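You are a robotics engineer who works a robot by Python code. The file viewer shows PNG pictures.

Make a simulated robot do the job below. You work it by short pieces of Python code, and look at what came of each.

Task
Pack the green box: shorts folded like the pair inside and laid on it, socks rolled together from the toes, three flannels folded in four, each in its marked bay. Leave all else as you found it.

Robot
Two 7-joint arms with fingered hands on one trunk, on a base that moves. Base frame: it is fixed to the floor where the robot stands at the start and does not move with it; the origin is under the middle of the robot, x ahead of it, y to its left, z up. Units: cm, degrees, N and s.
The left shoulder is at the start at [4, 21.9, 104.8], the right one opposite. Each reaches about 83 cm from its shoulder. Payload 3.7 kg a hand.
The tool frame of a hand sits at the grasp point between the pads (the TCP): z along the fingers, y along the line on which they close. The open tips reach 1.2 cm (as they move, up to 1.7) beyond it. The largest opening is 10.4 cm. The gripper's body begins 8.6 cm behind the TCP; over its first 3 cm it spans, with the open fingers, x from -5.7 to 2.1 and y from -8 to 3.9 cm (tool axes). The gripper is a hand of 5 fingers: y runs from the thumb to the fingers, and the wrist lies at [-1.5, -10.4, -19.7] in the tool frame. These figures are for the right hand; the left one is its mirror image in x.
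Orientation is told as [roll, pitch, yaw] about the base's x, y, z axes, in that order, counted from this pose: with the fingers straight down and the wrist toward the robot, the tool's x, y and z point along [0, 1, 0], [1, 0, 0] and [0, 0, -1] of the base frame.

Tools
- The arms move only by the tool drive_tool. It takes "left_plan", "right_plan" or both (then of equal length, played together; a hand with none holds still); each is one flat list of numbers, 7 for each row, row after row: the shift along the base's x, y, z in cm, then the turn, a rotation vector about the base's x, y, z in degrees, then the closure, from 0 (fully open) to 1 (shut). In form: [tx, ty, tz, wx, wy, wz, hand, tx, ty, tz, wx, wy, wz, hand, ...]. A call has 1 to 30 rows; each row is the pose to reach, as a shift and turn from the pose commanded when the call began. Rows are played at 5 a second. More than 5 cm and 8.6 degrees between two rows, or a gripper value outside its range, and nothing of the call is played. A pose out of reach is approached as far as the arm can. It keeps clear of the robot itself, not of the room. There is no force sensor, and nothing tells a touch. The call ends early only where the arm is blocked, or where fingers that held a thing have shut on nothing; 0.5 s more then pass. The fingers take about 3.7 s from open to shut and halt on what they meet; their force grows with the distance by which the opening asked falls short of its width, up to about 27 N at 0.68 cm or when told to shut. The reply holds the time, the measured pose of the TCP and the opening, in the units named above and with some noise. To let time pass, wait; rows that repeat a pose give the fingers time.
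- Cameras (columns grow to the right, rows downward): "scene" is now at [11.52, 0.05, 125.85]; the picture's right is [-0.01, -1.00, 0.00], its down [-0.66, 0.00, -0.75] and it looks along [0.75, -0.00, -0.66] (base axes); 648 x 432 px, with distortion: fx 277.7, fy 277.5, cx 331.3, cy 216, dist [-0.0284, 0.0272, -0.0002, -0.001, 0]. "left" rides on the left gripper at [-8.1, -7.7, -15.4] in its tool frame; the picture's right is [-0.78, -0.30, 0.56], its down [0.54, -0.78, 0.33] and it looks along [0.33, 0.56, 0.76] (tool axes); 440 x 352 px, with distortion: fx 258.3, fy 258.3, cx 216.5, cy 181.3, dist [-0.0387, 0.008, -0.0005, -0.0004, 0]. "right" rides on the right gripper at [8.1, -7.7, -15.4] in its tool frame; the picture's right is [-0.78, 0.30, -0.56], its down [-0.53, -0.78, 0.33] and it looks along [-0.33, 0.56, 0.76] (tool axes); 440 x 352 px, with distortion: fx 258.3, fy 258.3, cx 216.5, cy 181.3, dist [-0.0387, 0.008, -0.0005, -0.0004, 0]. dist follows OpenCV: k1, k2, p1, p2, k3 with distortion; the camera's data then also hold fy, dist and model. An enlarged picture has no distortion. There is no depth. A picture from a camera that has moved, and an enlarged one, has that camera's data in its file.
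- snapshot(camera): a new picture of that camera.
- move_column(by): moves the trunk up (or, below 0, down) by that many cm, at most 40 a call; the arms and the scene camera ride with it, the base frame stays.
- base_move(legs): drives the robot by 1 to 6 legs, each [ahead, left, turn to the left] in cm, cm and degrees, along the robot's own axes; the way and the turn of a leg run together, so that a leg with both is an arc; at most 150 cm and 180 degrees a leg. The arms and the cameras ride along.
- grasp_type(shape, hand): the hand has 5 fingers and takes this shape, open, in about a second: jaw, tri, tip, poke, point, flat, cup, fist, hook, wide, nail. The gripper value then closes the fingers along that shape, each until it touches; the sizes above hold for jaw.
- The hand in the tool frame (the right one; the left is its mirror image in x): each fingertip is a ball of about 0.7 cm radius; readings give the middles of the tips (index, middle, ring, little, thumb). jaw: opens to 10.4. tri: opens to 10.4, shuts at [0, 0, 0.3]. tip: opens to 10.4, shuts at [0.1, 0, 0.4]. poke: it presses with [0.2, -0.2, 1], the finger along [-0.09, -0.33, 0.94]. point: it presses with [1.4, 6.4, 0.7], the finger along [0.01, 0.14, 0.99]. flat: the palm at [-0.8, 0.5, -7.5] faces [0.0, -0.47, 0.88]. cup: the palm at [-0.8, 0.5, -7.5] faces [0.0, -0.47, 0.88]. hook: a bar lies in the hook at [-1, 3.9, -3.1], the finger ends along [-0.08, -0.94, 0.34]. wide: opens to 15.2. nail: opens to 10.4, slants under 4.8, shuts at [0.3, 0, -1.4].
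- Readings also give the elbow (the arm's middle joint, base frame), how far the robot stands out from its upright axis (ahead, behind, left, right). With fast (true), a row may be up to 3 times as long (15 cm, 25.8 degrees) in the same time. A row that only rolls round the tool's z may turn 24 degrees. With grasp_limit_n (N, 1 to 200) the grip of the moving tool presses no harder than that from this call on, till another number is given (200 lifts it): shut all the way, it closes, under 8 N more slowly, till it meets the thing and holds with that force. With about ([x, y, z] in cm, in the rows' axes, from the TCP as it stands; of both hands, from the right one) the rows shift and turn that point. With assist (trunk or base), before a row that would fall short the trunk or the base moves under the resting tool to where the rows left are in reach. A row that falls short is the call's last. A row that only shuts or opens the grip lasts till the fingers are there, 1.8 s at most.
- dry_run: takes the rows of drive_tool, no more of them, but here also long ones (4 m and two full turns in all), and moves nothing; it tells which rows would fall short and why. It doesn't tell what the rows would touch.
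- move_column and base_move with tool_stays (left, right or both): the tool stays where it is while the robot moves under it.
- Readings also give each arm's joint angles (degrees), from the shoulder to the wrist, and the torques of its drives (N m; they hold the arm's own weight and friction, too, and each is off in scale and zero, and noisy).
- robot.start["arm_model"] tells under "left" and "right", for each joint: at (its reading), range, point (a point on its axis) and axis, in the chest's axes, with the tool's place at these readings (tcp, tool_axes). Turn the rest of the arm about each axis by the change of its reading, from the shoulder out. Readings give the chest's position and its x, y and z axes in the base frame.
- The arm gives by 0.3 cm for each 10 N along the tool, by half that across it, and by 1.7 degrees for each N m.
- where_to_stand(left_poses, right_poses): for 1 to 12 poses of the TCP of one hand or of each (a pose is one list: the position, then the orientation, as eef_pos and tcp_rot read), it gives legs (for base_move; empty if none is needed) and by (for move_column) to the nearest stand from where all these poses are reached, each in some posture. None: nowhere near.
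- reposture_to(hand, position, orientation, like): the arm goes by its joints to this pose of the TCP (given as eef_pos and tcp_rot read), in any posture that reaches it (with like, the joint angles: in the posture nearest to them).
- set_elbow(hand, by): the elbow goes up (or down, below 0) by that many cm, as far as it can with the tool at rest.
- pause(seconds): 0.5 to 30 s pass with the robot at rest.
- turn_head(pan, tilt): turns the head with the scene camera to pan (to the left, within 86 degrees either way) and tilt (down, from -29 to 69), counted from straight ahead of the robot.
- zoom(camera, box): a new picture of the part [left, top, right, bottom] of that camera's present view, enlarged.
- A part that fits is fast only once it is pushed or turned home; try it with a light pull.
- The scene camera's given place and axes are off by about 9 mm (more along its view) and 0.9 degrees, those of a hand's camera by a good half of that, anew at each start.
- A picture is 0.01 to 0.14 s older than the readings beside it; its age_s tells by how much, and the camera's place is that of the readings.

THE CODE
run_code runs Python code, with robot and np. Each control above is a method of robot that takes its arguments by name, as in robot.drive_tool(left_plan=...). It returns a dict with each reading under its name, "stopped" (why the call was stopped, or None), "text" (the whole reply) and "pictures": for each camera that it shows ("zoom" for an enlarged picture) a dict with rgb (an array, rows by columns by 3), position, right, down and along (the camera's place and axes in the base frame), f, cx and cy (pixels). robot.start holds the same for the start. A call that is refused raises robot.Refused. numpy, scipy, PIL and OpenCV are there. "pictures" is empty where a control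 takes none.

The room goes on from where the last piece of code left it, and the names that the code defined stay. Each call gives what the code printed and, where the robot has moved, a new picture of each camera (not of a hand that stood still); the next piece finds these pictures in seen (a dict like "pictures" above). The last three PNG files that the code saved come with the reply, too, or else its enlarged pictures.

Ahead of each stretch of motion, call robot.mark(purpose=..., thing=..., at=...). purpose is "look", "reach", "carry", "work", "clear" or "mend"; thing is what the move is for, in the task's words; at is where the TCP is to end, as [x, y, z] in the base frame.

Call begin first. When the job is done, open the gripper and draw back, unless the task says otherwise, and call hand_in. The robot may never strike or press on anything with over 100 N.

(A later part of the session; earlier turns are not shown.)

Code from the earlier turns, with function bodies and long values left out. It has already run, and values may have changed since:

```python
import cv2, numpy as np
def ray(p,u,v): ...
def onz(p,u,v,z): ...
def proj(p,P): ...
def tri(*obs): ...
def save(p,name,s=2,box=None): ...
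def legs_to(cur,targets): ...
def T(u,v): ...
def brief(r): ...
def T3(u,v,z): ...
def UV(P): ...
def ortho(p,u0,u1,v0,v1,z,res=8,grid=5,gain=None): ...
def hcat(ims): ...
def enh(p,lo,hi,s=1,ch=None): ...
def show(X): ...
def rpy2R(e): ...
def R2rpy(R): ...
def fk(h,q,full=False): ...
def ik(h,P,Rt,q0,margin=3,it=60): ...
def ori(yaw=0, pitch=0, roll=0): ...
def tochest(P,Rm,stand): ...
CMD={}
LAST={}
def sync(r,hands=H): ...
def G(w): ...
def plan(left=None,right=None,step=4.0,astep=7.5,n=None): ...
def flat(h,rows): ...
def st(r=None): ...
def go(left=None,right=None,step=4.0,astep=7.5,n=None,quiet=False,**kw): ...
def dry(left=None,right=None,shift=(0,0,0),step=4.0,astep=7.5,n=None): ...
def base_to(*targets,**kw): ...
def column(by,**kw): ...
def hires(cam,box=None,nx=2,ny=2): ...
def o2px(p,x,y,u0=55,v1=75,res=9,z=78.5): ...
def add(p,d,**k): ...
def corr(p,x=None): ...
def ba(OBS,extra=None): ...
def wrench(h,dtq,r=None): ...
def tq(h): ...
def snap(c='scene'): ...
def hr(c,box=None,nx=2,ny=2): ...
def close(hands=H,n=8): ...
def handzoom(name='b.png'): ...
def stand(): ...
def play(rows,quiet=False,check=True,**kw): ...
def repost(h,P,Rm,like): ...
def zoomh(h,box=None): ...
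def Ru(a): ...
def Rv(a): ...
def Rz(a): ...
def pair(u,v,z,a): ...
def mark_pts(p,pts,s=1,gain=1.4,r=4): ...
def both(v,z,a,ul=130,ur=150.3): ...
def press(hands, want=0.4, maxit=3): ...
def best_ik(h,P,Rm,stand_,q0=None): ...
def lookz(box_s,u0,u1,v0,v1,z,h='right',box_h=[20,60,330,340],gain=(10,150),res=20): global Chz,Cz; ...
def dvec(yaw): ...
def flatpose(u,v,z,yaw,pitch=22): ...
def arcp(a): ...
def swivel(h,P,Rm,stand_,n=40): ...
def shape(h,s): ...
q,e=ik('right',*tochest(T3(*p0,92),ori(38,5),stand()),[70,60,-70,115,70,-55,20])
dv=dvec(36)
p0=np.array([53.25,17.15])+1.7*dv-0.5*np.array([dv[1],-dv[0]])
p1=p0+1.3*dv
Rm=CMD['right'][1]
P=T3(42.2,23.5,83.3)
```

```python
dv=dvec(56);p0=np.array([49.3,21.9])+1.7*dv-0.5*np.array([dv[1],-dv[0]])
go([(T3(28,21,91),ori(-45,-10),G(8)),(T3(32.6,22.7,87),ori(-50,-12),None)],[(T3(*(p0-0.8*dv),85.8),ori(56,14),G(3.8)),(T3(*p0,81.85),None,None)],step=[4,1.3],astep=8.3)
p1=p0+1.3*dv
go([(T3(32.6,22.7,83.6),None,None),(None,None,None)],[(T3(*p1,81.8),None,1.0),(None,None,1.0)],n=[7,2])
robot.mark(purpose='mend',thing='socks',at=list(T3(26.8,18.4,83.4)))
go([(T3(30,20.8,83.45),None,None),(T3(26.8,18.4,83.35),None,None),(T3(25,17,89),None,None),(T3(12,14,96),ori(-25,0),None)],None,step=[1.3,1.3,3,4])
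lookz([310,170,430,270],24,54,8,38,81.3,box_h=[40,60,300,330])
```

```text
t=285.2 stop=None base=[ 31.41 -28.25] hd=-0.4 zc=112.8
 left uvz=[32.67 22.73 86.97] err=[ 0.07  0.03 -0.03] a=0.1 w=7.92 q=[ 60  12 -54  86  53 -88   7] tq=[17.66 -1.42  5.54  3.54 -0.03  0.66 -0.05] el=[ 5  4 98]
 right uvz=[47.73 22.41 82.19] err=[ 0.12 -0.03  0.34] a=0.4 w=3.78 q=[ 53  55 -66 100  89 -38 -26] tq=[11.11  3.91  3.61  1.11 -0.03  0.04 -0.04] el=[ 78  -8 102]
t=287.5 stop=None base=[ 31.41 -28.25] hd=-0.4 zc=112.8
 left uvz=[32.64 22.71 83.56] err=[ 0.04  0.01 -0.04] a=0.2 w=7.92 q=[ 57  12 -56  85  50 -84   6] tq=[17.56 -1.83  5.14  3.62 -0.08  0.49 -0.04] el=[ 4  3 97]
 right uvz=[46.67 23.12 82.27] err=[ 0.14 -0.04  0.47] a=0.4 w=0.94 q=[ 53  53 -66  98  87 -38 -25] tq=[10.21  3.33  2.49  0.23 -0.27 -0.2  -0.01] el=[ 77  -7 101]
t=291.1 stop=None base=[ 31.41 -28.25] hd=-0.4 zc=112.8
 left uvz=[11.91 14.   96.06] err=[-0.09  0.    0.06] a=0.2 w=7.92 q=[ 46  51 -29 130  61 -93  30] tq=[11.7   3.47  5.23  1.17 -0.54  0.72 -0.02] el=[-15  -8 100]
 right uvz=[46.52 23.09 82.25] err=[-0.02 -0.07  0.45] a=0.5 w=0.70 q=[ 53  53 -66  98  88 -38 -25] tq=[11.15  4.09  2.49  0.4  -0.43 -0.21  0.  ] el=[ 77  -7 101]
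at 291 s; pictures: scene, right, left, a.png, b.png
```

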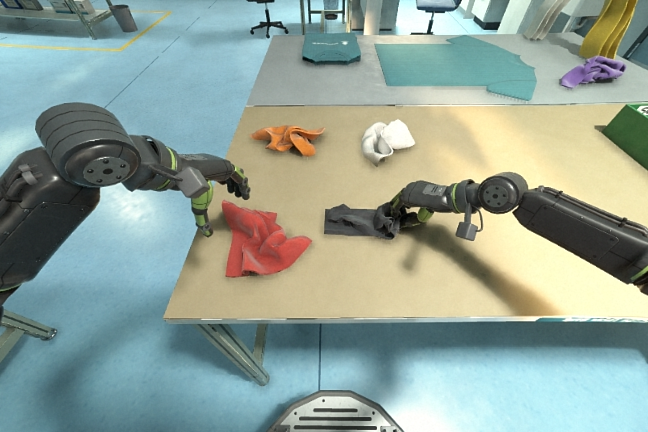

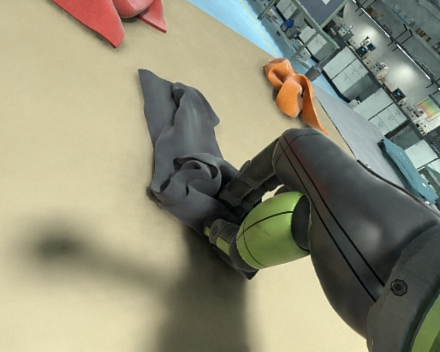

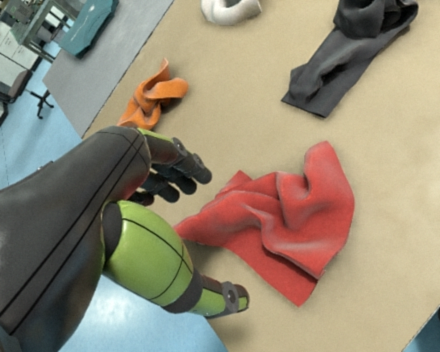

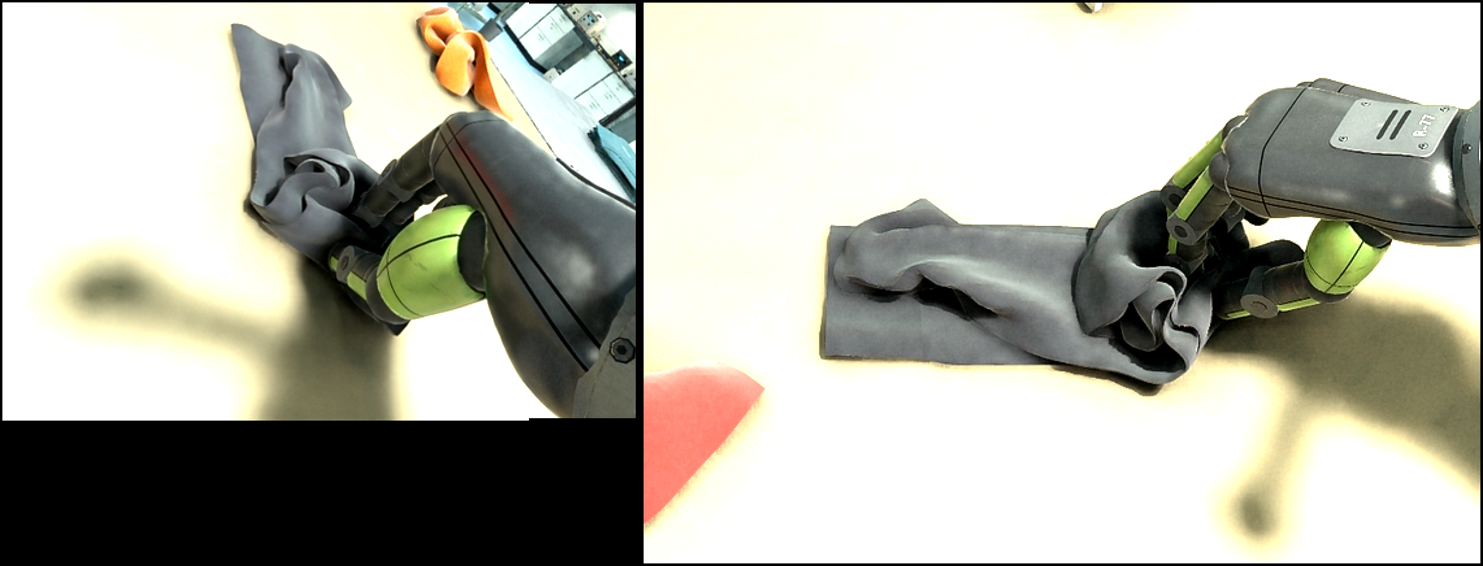

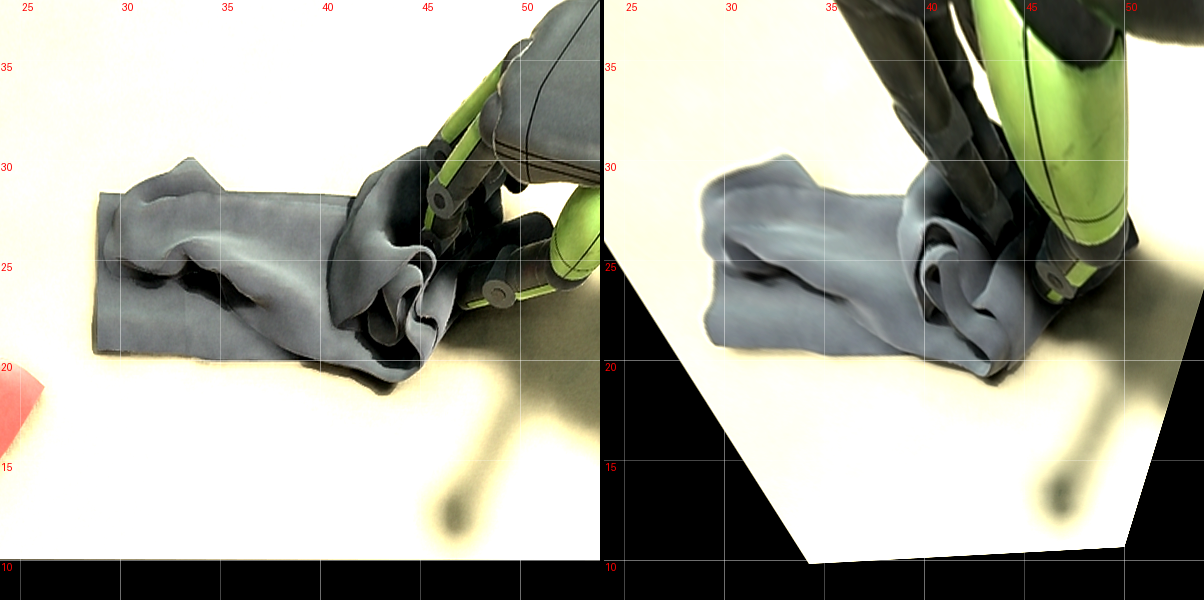

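```python
robot.mark(purpose='work',thing='socks',at=list(T3(35,24,83.6)))
go(None,[(T3(45.2,23.6,85.3),ori(64,-3),None),(T3(41.8,24,87.5),ori(76,-24),None),(T3(38,24,86.6),ori(87,-42),None),(T3(35.3,24,83.9),ori(93,-54),None)],step=1.5,astep=7.5)
lookz([290,170,410,270],22,52,8,38,83,box_h=[40,60,300,330])
```

```text
t=294.4 stop=None base=[ 31.41 -28.25] hd=-0.4 zc=112.6
 left uvz=[11.91 14.06 95.98] err=[-0.09  0.06 -0.02] a=0.1 w=7.92 q=[ 46  51 -29 130  61 -94  31] tq=[11.73  4.07  5.44  1.39 -0.36  0.77 -0.1 ] el=[-14  -8  99]
 right uvz=[35.29 23.96 83.94] err=[-0.01 -0.04  0.04] a=0.2 w=0.20 q=[ 82  -5 -94  50  76 -96 -37] tq=[21.86 -0.87  3.3  -0.91 -0.28 -0.25 -0.06] el=[ 48   7 108]
at 294 s; pictures: scene, right, a.png, b.png
```

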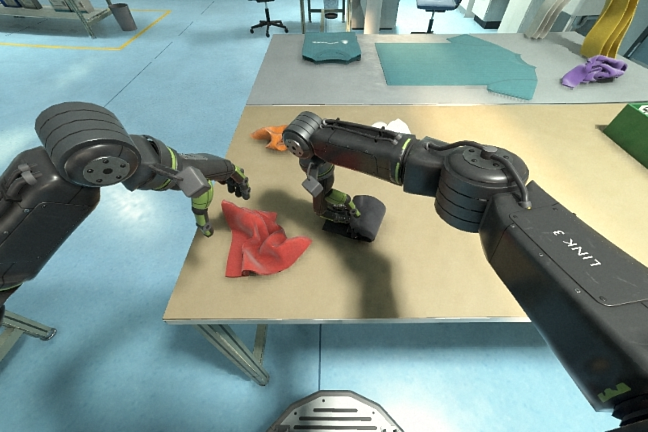

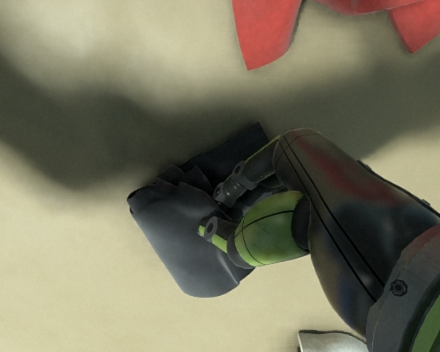

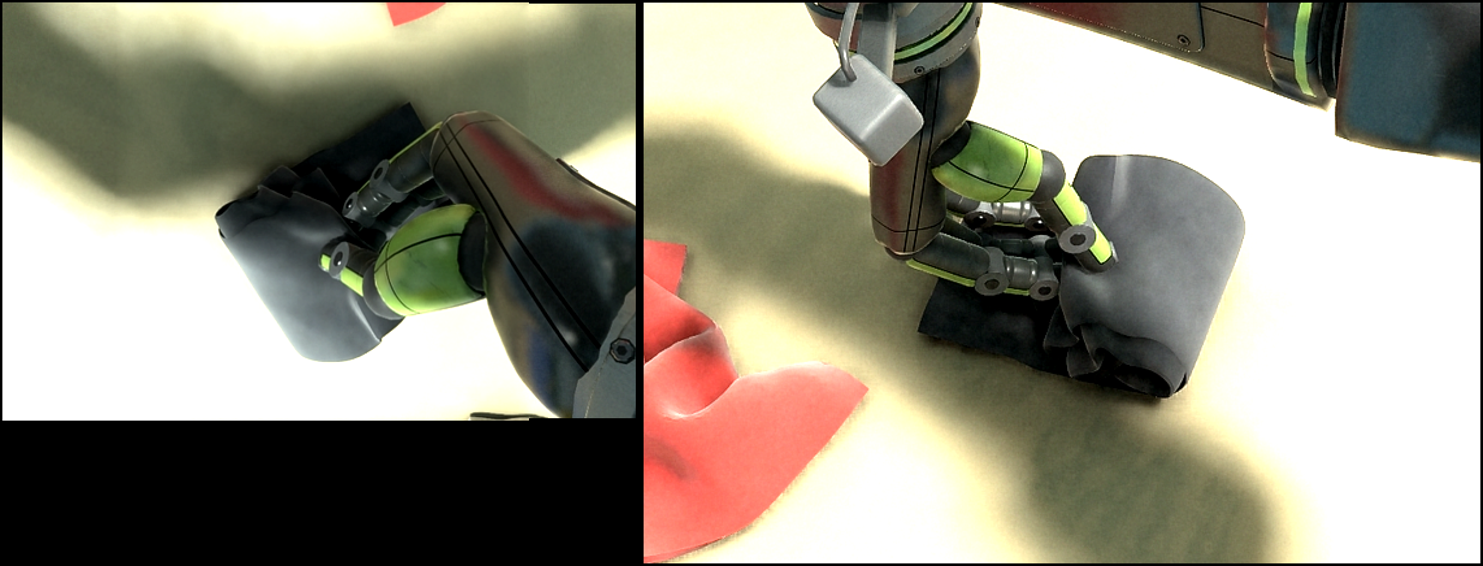

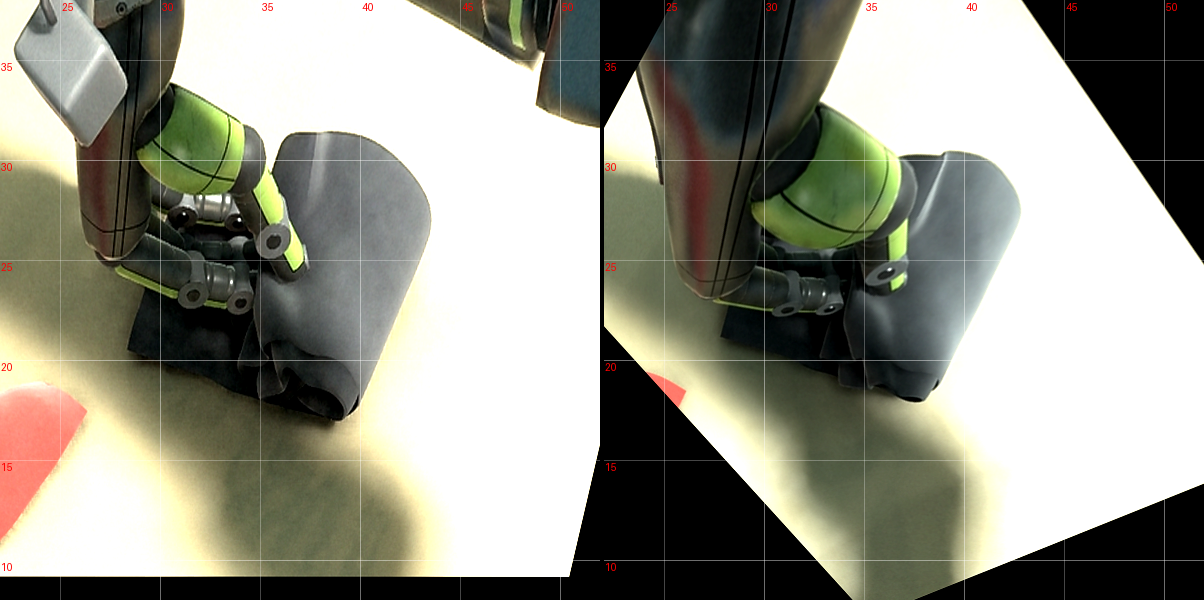

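```python
Rm=ori(85,-54);P=T3(34.6,24.2,83.3)
go(None,[(P,Rm,None),(P-1.0*Rm[:,1],None,G(2.8)),(P-1.0*Rm[:,1]-2.5*Rm[:,2],None,None),(T3(33.5,24,89.5),ori(82,-30),G(4)),(T3(40,23,90.5),ori(72,8),None)],step=[1.5,1,1.5,3,3],n=[0,6,0,0,0],astep=8.3)
lookz([290,170,410,270],22,52,8,38,82.5,box_h=[40,60,300,330])
```

```text
t=298.2 stop=None base=[ 31.41 -28.25] hd=-0.4 zc=112.8
 left uvz=[11.97 14.03 96.  ] err=[-0.03  0.03  0.  ] a=0.1 w=7.92 q=[ 45  51 -29 130  61 -93  30] tq=[12.65  3.2   4.86  1.22 -0.55  0.59 -0.09] el=[-15  -8 100]
 right uvz=[40.1  22.86 90.52] err=[ 0.1  -0.14  0.02] a=0.1 w=4.02 q=[ 67  41 -64  94  93 -61 -28] tq=[18.61  1.65  5.56  1.09  0.46  0.64 -0.07] el=[ 73  -1 104]
at 298 s; pictures: scene, right, a.png, b.png
```

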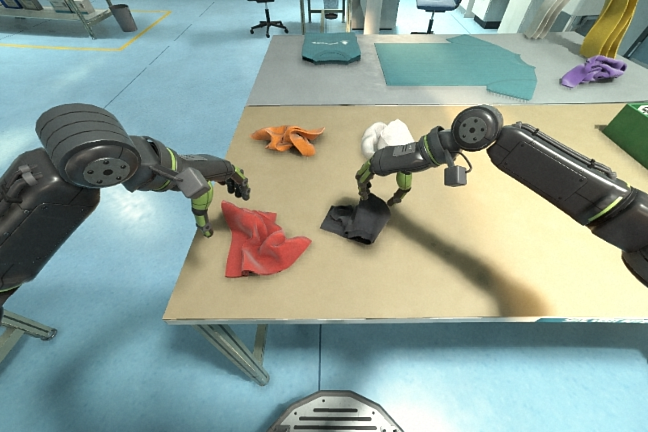

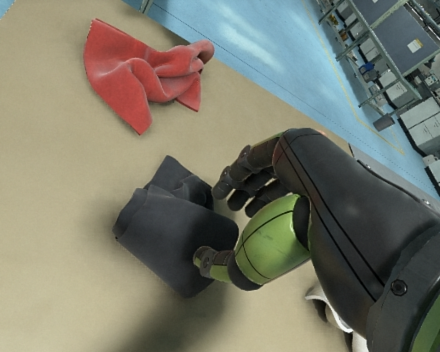

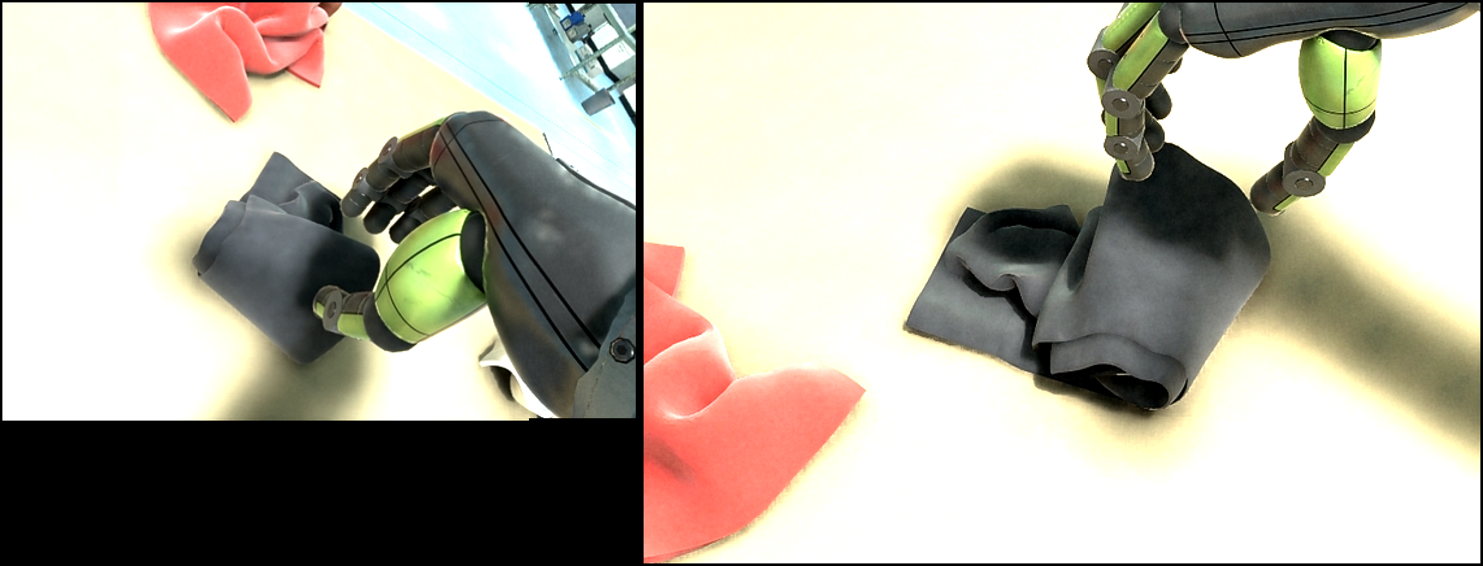

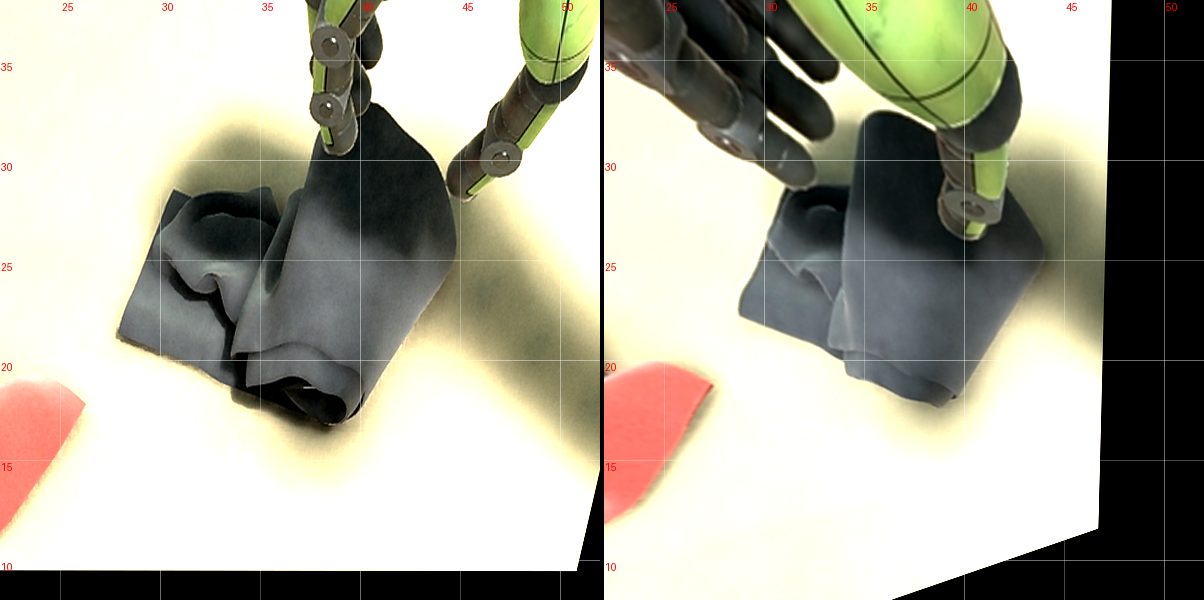

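```python
dv=dvec(62);p0=np.array([41.9,22.0])+1.7*dv-0.2*np.array([dv[1],-dv[0]])
go(None,[(T3(*(p0-0.8*dv),85.8),ori(62,14),G(3.8)),(T3(*p0,81.95),None,None)],step=[4,1.3],astep=8.3,quiet=True)
p1=p0+1.3*dv
go(None,[(T3(*p1,81.9),None,1.0),(None,None,1.0)],n=[7,2])
d2=dvec(71)
if LAST['right_gripper_width']>0.3:
    go(None,[(T3(*(p1+1.4*d2),85.3),ori(65,-3),None),(T3(*(p1+4.8*d2),87.6),ori(69,-24),None),(T3(*(p1+8.6*d2),86.6),ori(73,-40),None),(T3(*(p1+11.6*d2),83.4),ori(75,-50),None)],step=1.5,astep=7.5)
lookz([270,160,390,260],18,48,10,40,83,box_h=[40,60,300,330])
```

```text
t=302.5 stop=None base=[ 31.41 -28.25] hd=-0.4 zc=112.8
 left uvz=[11.97 14.03 96.01] err=[-0.03  0.03  0.01] a=0.1 w=7.92 q=[ 45  51 -29 130  61 -93  30] tq=[12.24  3.95  5.33  1.24 -0.41  0.65 -0.04] el=[-14  -8 100]
 right uvz=[39.12 23.23 82.49] err=[-0.04 -0.    0.59] a=0.8 w=1.48 q=[ 54  42 -65  96  81 -42 -22] tq=[10.88  2.31  1.59  0.53 -0.26 -0.34 -0.09] el=[73 -4 99]
Traceback (most recent call last):
  File "code85", line 8, in <module>
    go(None,[(T3(*(p1+1.4*d2),85.3),ori(65,-3),None),(T3(*(p1+4.8*d2),87.6),ori(69,-24),None),(T3(*(p1+8.6*d2),86.6),ori(73,-40),None),(T3(*(p1+11.6*d2),83.4),ori(75,-50),None)],step=1.5,astep=7.5)
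    ~~^^^^^^^^^^^^^^^^^^^^^^^^^^^^^^^^^^^^^^^^^^^^^^^^^^^^^^^^^^^^^^^^^^^^^^^^^^^^^^^^^^^^^^^^^^^^^^^^^^^^^^^^^^^^^^^^^^^^^^^^^^^^^^^^^^^^^^^^^^^^^^^^^^^^^^^^^^^^^^^^^^^^^^^^^^^^^^^^^^^^^^^^^^^^^^^
  File "code12", line 51, in go
    def go(left=None,right=None,step=4.0,astep=7.5,n=None,quiet=False,**kw): return play(plan(left,right,step,astep,n),quiet,**kw)
                                                                                    ~~~~^^^^^^^^^^^^^^^^^^^^^^^^^^^^^^^^^^^^^^^^^^
  File "code34", line 9, in play
    if not t.startswith('every'): raise RuntimeError('DRY %d rows: '%N+t.split('fingertips')[0])
                                  ^^^^^^^^^^^^^^^^^^^^^^^^^^^^^^^^^^^^^^^^^^^^^^^^^^^^^^^^^^^^^^
RuntimeError: DRY 12 rows: right hand would fall short: row 11, 12 (row 11: joint 2 at its end (1 is at the shoulder); short by 1.2 cm and 3.0 degrees; no clear posture reaches the last pose from here; it does with the base 10.0 cm ahead and 0.0 to the left; it does with the tool turned by [12.0, 28.0, 0.0] degrees about the base axes; with assist the robot looks for a place from which the rows are in reach)
right
at 303 s; pictures: scene, right
```

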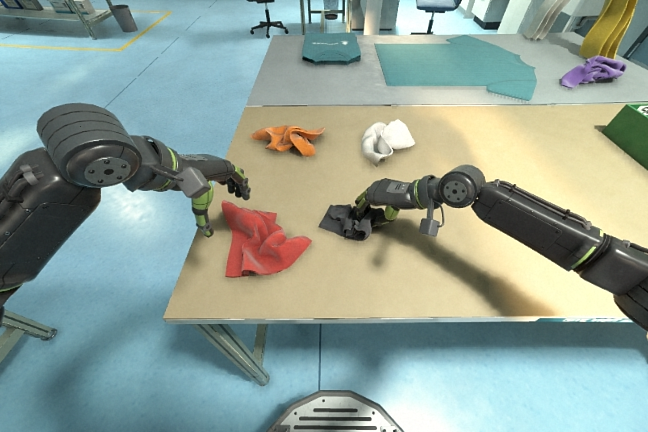

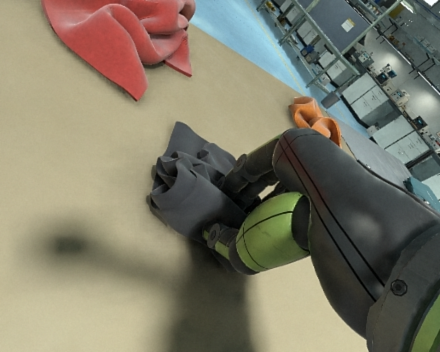

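```python
p2=p1-5*d2+np.array([0,-2.0])
go(None,[(T3(*p1,82.8),None,None),(T3(*p2,83),None,None),(T3(*(p2+1.4*d2),85.5),ori(65,-3),None),(T3(*(p2+4.8*d2),87.6),ori(69,-24),None),(T3(*(p2+8.6*d2),86.6),ori(73,-40),None),(T3(*(p2+11.4*d2),83.6),ori(75,-50),None)],step=1.6,astep=7.5)
lookz([290,170,410,270],22,52,6,36,83,box_h=[40,60,300,330])
```

```text
t=309.4 stop=None base=[ 31.41 -28.25] hd=-0.4 zc=112.6
 left uvz=[11.93 14.08 95.98] err=[-0.07  0.08 -0.02] a=0.1 w=7.92 q=[ 46  51 -29 130  61 -94  31] tq=[11.9   3.65  5.58  1.2  -0.39  0.77 -0.1 ] el=[-15  -8  99]
 right uvz=[33.07 23.2  83.61] err=[-0.04 -0.12  0.01] a=0.1 w=0.86 q=[ 80  -9 -88  41  75 -97 -25] tq=[21.4  -0.37  3.18  0.38 -0.19 -0.01 -0.01] el=[ 46   6 107]
at 310 s; pictures: scene, right, a.png, b.png
```

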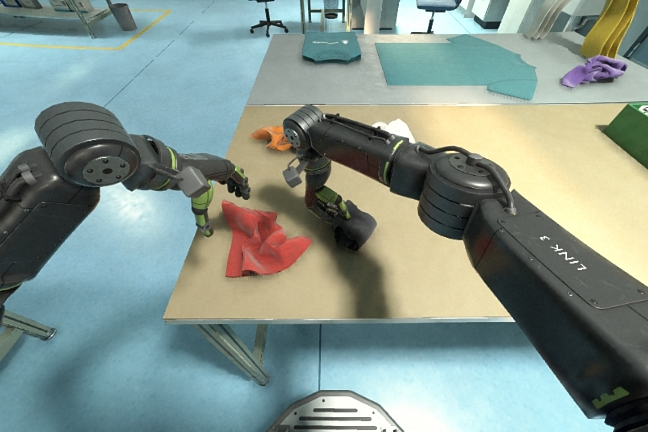

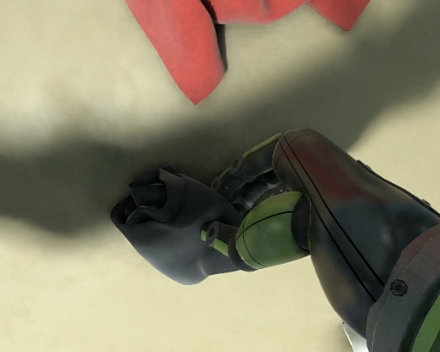

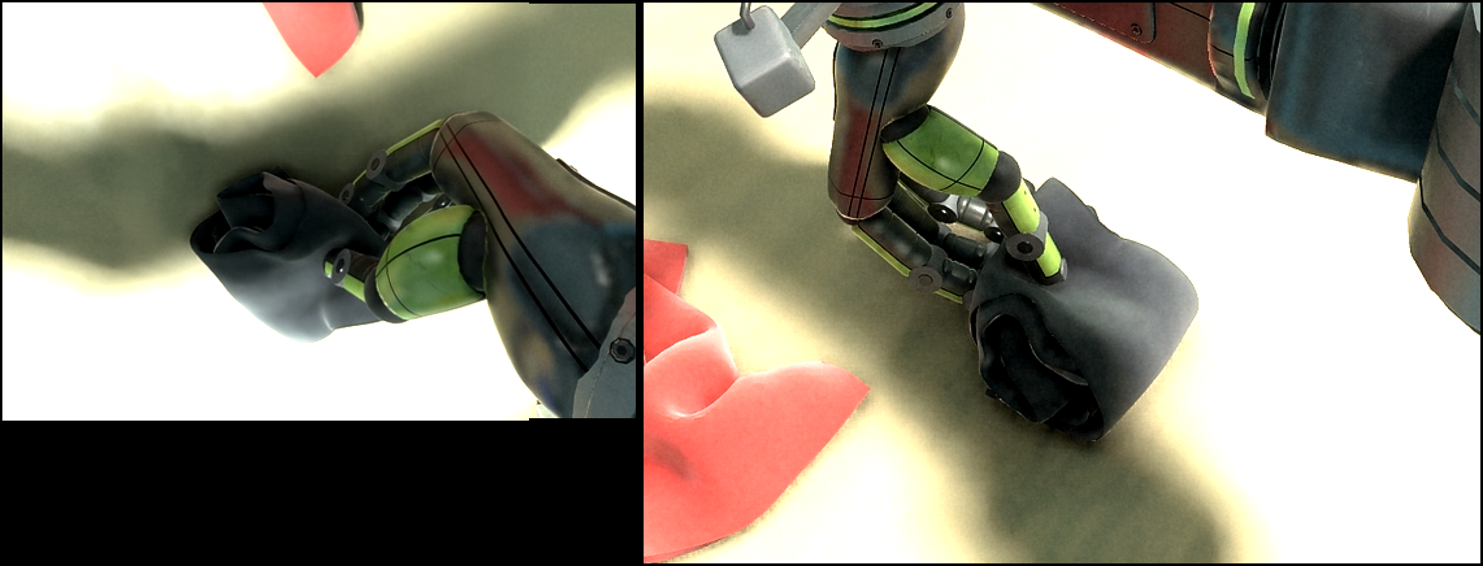

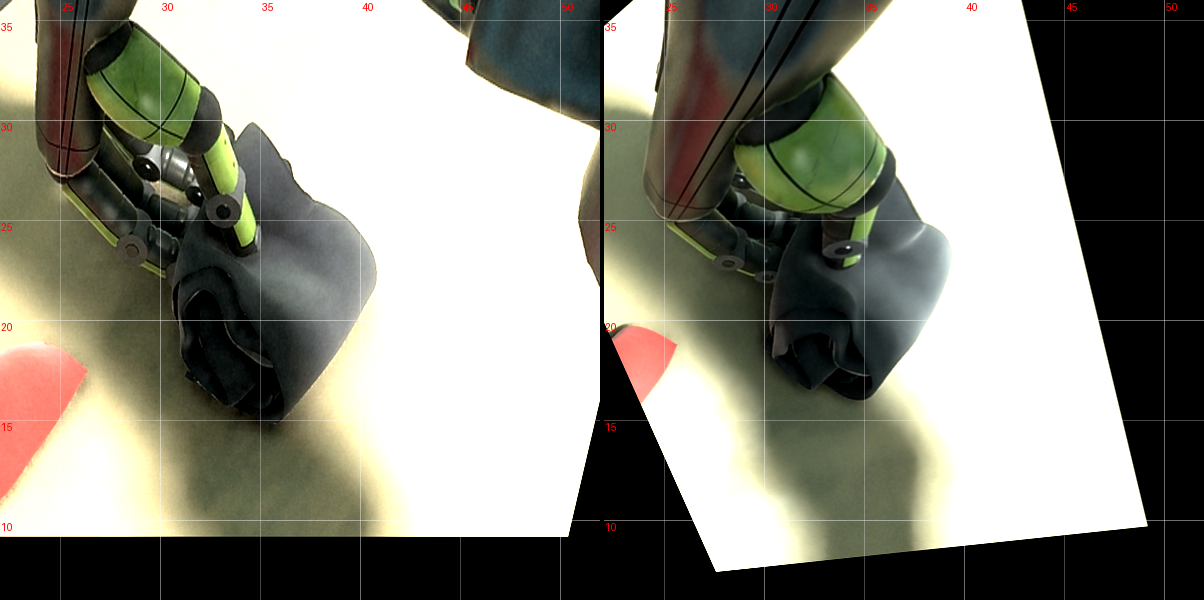

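```python
Rm=CMD['right'][1];P=CMD['right'][0]+np.array([0,0,-0.6])
go(None,[(P,Rm,None),(P-1.0*Rm[:,1],None,G(3)),(P-1.0*Rm[:,1]-2.5*Rm[:,2],None,None),(T3(31.5,23,89.5),ori(72,-30),G(6)),(T3(35,21,91),ori(62,0),G(9))],step=[1.5,1,1.5,3,3],n=[0,6,0,4,5],astep=8.3)
lookz([290,170,410,270],22,52,6,36,82.5,box_h=[40,100,300,350])
```

```text
t=313.9 stop=None base=[ 31.41 -28.25] hd=-0.4 zc=112.7
 left uvz=[11.94 14.06 95.99] err=[-0.06  0.06 -0.01] a=0.1 w=7.92 q=[ 46  51 -29 130  61 -93  30] tq=[12.42  2.89  4.93  1.21 -0.54  0.61 -0.05] el=[-14  -8 100]
 right uvz=[35.   20.92 90.99] err=[ 0.   -0.08 -0.01] a=0.4 w=9.01 q=[ 70  33 -67 100  75 -67   0] tq=[18.45  0.44  5.42  0.97  0.12  0.59 -0.07] el=[ 69   2 104]
at 314 s; pictures: scene, right, a.png, b.png
```

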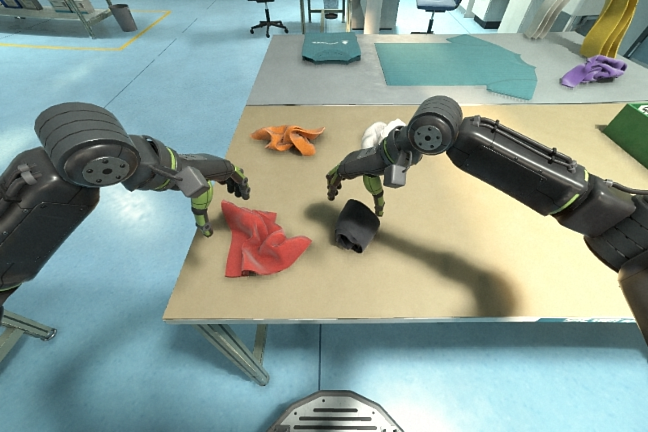

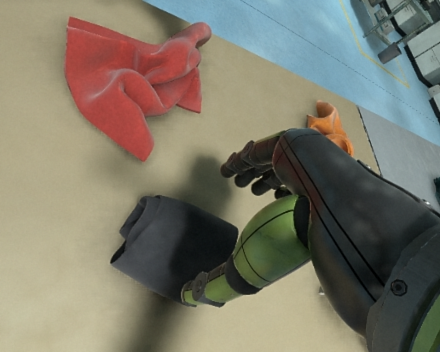

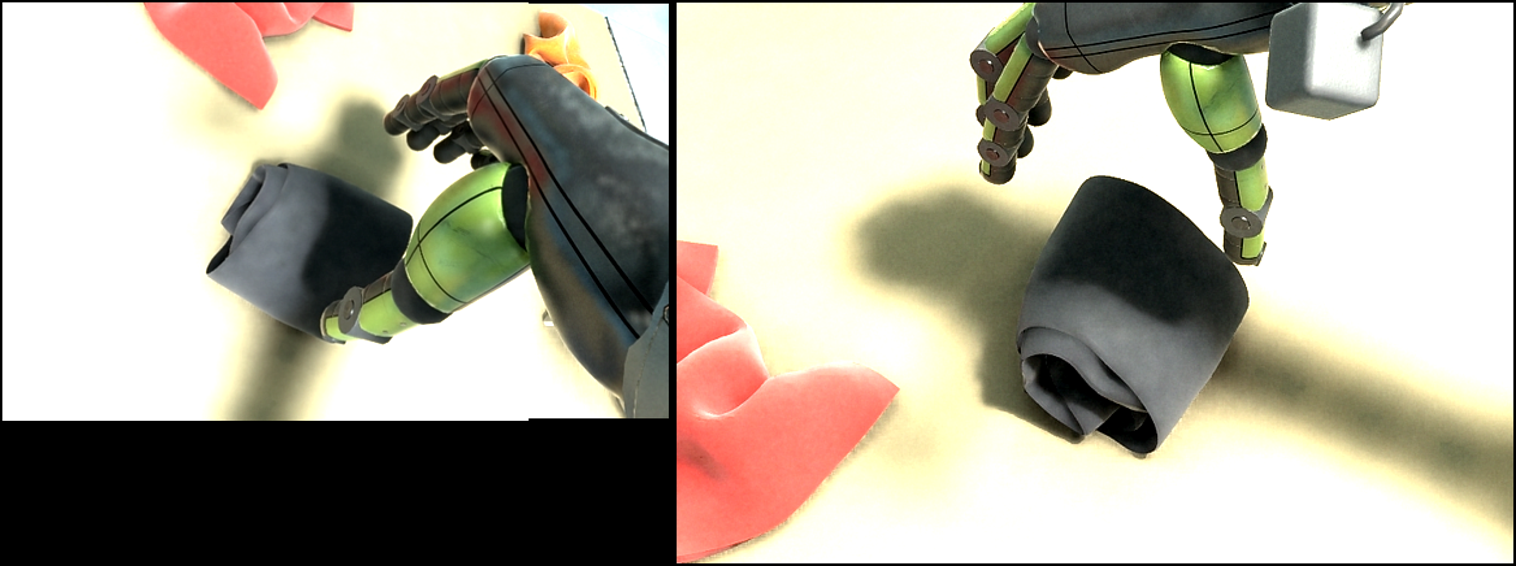

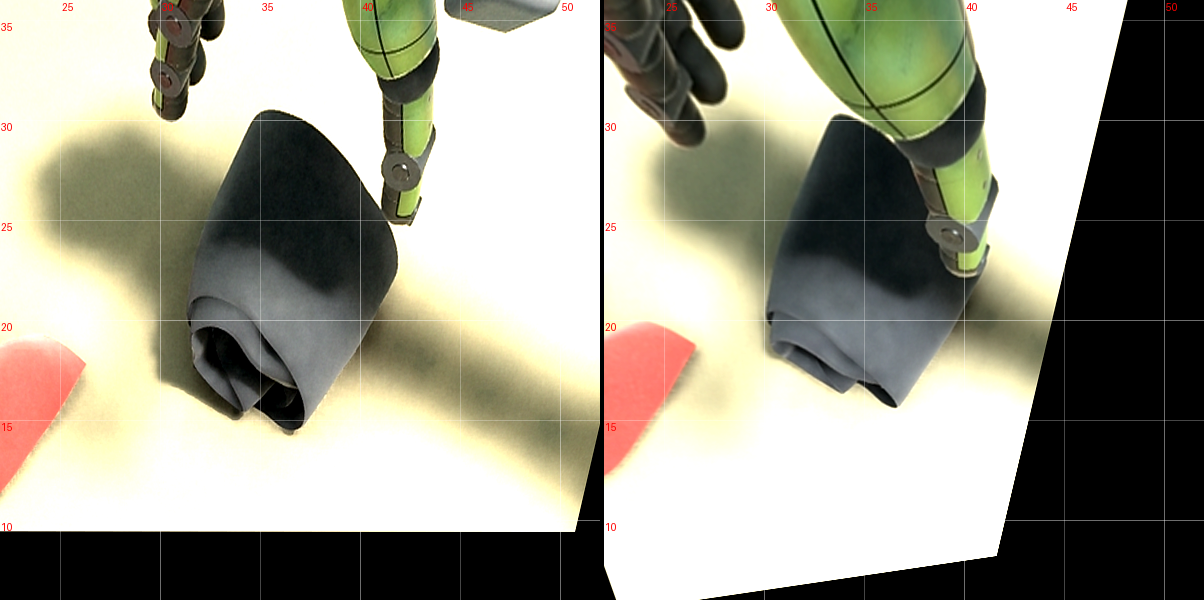

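```python
robot.mark(purpose='reach',thing='socks',at=list(T3(35.7,20.6,81.6)))
pg=np.array([35.6,20.6])
go(None,[(T3(*pg,85),ori(62,2),G(9.4)),(T3(*pg,81.7),None,None),(None,None,G(3.0)),(None,None,None)],step=[3,1.5,1,1],n=[0,0,12,1])
robot.mark(purpose='carry',thing='socks',at=list(T3(131,53,83)))
go(None,[(T3(*pg,90),None,None)],step=1.8)
lookz([290,140,410,260],22,52,6,36,90,box_h=[40,100,300,350])
```

```text
t=321.5 stop=None base=[ 31.41 -28.25] hd=-0.4 zc=112.7
 left uvz=[11.9  14.08 95.96] err=[-0.1   0.08 -0.04] a=0.1 w=7.92 q=[ 46  51 -29 130  61 -93  30] tq=[12.08  3.6   5.27  1.5  -0.45  0.68 -0.04] el=[-14  -8 100]
 right uvz=[35.57 20.56 81.72] err=[-0.03 -0.04  0.02] a=0.3 w=3.04 q=[ 61  35 -71  98  69 -55  -5] tq=[17.81  0.95  5.51  1.67  0.02  0.72 -0.03] el=[ 70  -1 100]
t=323.0 stop=None base=[ 31.41 -28.25] hd=-0.4 zc=112.7
 left uvz=[11.9  14.07 95.97] err=[-0.1   0.07 -0.03] a=0.1 w=7.92 q=[ 46  51 -29 130  61 -93  30] tq=[12.23  3.54  5.2   1.47 -0.41  0.67 -0.07] el=[-14  -8 100]
 right uvz=[35.64 20.62 90.01] err=[0.04 0.02 0.01] a=0.3 w=2.77 q=[ 68  35 -67 102  75 -64  -2] tq=[18.7   0.59  5.95  1.08  0.11  0.64 -0.05] el=[ 70   1 103]
at 324 s; pictures: scene, right, a.png, b.png
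```

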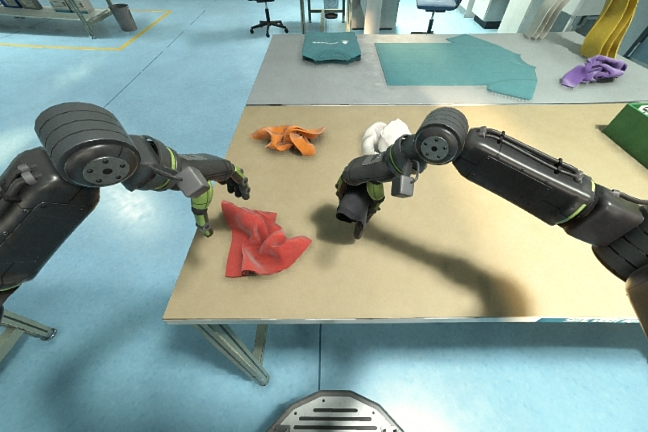

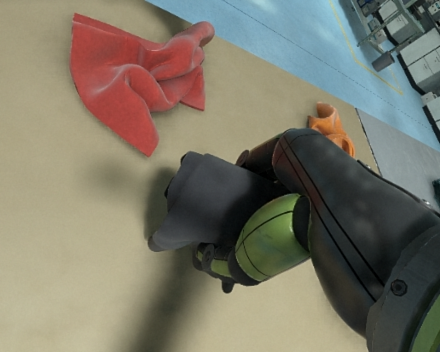

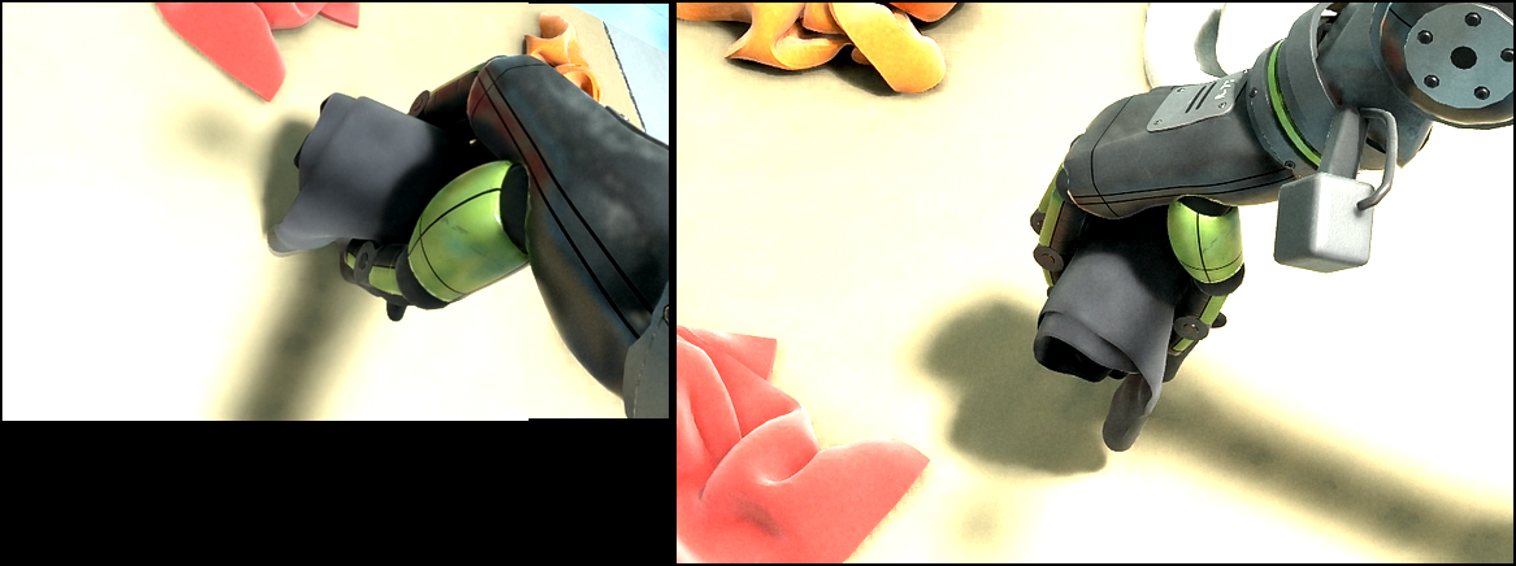

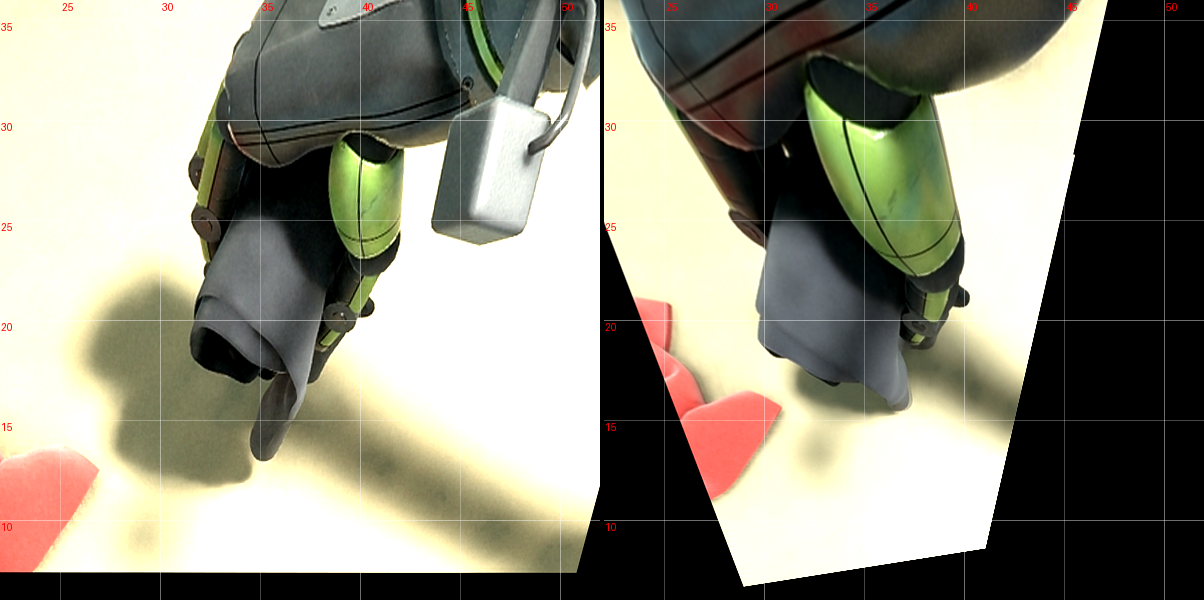

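```python
go(None,[(T3(44,22,101),ori(30,5),G(2.4))],step=3,astep=6)
base_to((108,-25,0));st()
base_to((111,-16,0));st()
C=hr('scene',[330,100,600,400],2,2);hcat([ortho(C,112,165,0,70,89.5,res=10),ortho(C,112,165,0,70,84,res=10)]).save('a.png')
```

```text
t=325.7 stop=None base=[ 31.41 -28.25] hd=-0.4 zc=112.7
 left uvz=[11.93 14.08 95.97] err=[-0.07  0.08 -0.03] a=0.1 w=7.92 q=[ 46  51 -29 130  61 -93  30] tq=[12.42  3.07  5.18  1.24 -0.45  0.68 -0.08] el=[-14  -8  99]
 right uvz=[ 43.97  21.93 101.03] err=[-0.03 -0.07  0.03] a=0.2 w=2.54 q=[ 78  46 -61 113  68 -77  33] tq=[17.1   0.91  5.14 -0.75 -0.56  0.53 -0.04] el=[ 75  -1 109]
t=346.2 stop=None base=[111.6  -23.75] hd=1.4 zc=112.7
 left uvz=[90.81 17.72 95.96] err=[0. 0. 0.] a=0.0 w=7.92 q=[ 46  51 -29 130  61 -93  30] tq=[12.38  3.34  5.34  1.55 -0.41  0.65  0.02] el=[ 65  -5 100]
 right uvz=[122.62  26.63 100.98] err=[0. 0. 0.] a=0.0 w=1.79 q=[ 78  46 -61 113  68 -77  32] tq=[16.62  1.92  5.85  0.19 -0.5   0.62  0.02] el=[154   4 109]
t=348.1 stop=None base=[111.02 -15.7 ] hd=-0.3 zc=112.6
 left uvz=[91.24 26.12 95.99] err=[0. 0. 0.] a=0.0 w=7.92 q=[ 46  51 -29 130  61 -93  30] tq=[11.85  4.1   5.37  1.61 -0.37  0.59  0.02] el=[65  4 99]
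 right uvz=[123.22  34.19 100.97] err=[0. 0. 0.] a=0.0 w=1.79 q=[ 78  46 -61 113  68 -77  32] tq=[17.46  1.46  5.92 -0.14 -0.62  0.59  0.01] el=[154  11 109]
at 348 s; pictures: scene, right, left, a.png
```

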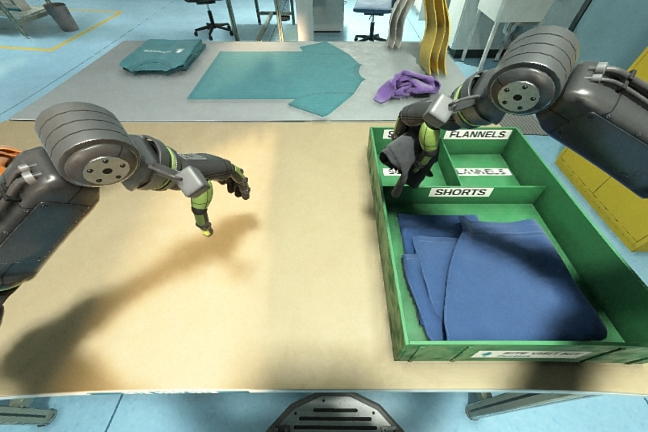

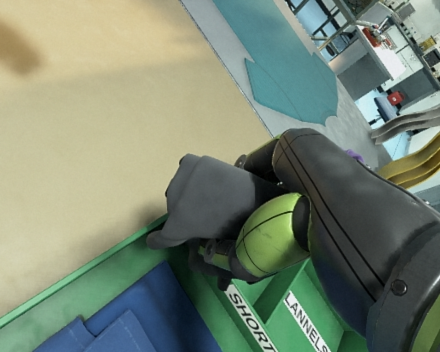

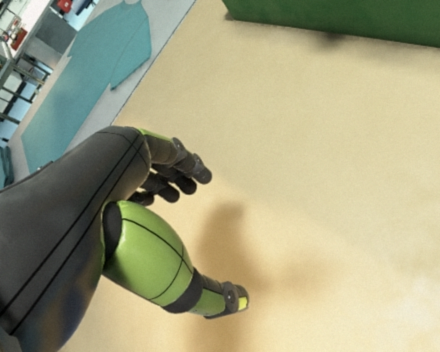

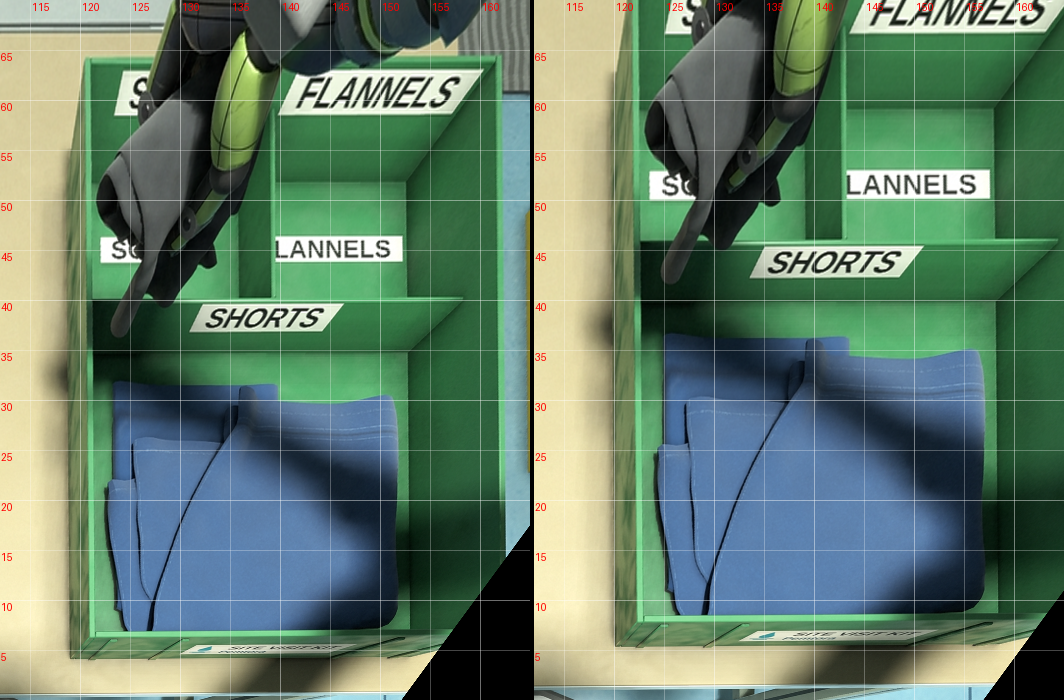

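```python
go(None,[(T3(129,57,97),ori(22,10),None),(T3(129,58,87.3),None,None),(T3(130.3,55,84.6),ori(22,6),None),(T3(131.5,51.8,82.6),ori(22,2),None)],step=[4,2.5,1.3,1.3])
Chz=hr('right',[40,100,330,350],2,1);enh(Chz,10,150,1.6).save('a.png')
```

```text
t=352.5 stop=None base=[111.03 -15.71] hd=-0.3 zc=112.8
 left uvz=[91.23 26.09 95.99] err=[-0.02 -0.03  0.  ] a=0.0 w=7.92 q=[ 46  51 -29 130  61 -93  30] tq=[12.37  3.3   5.33  1.36 -0.44  0.69 -0.02] el=[65  4 99]
 right uvz=[131.55  51.82  82.62] err=[0.05 0.02 0.02] a=0.1 w=1.79 q=[ 67  30 -64  59  65 -52   2] tq=[21.72  1.68  4.59  1.75 -0.01  0.55 -0.08] el=[147  14 102]
at 353 s; pictures: scene, right, a.png
```

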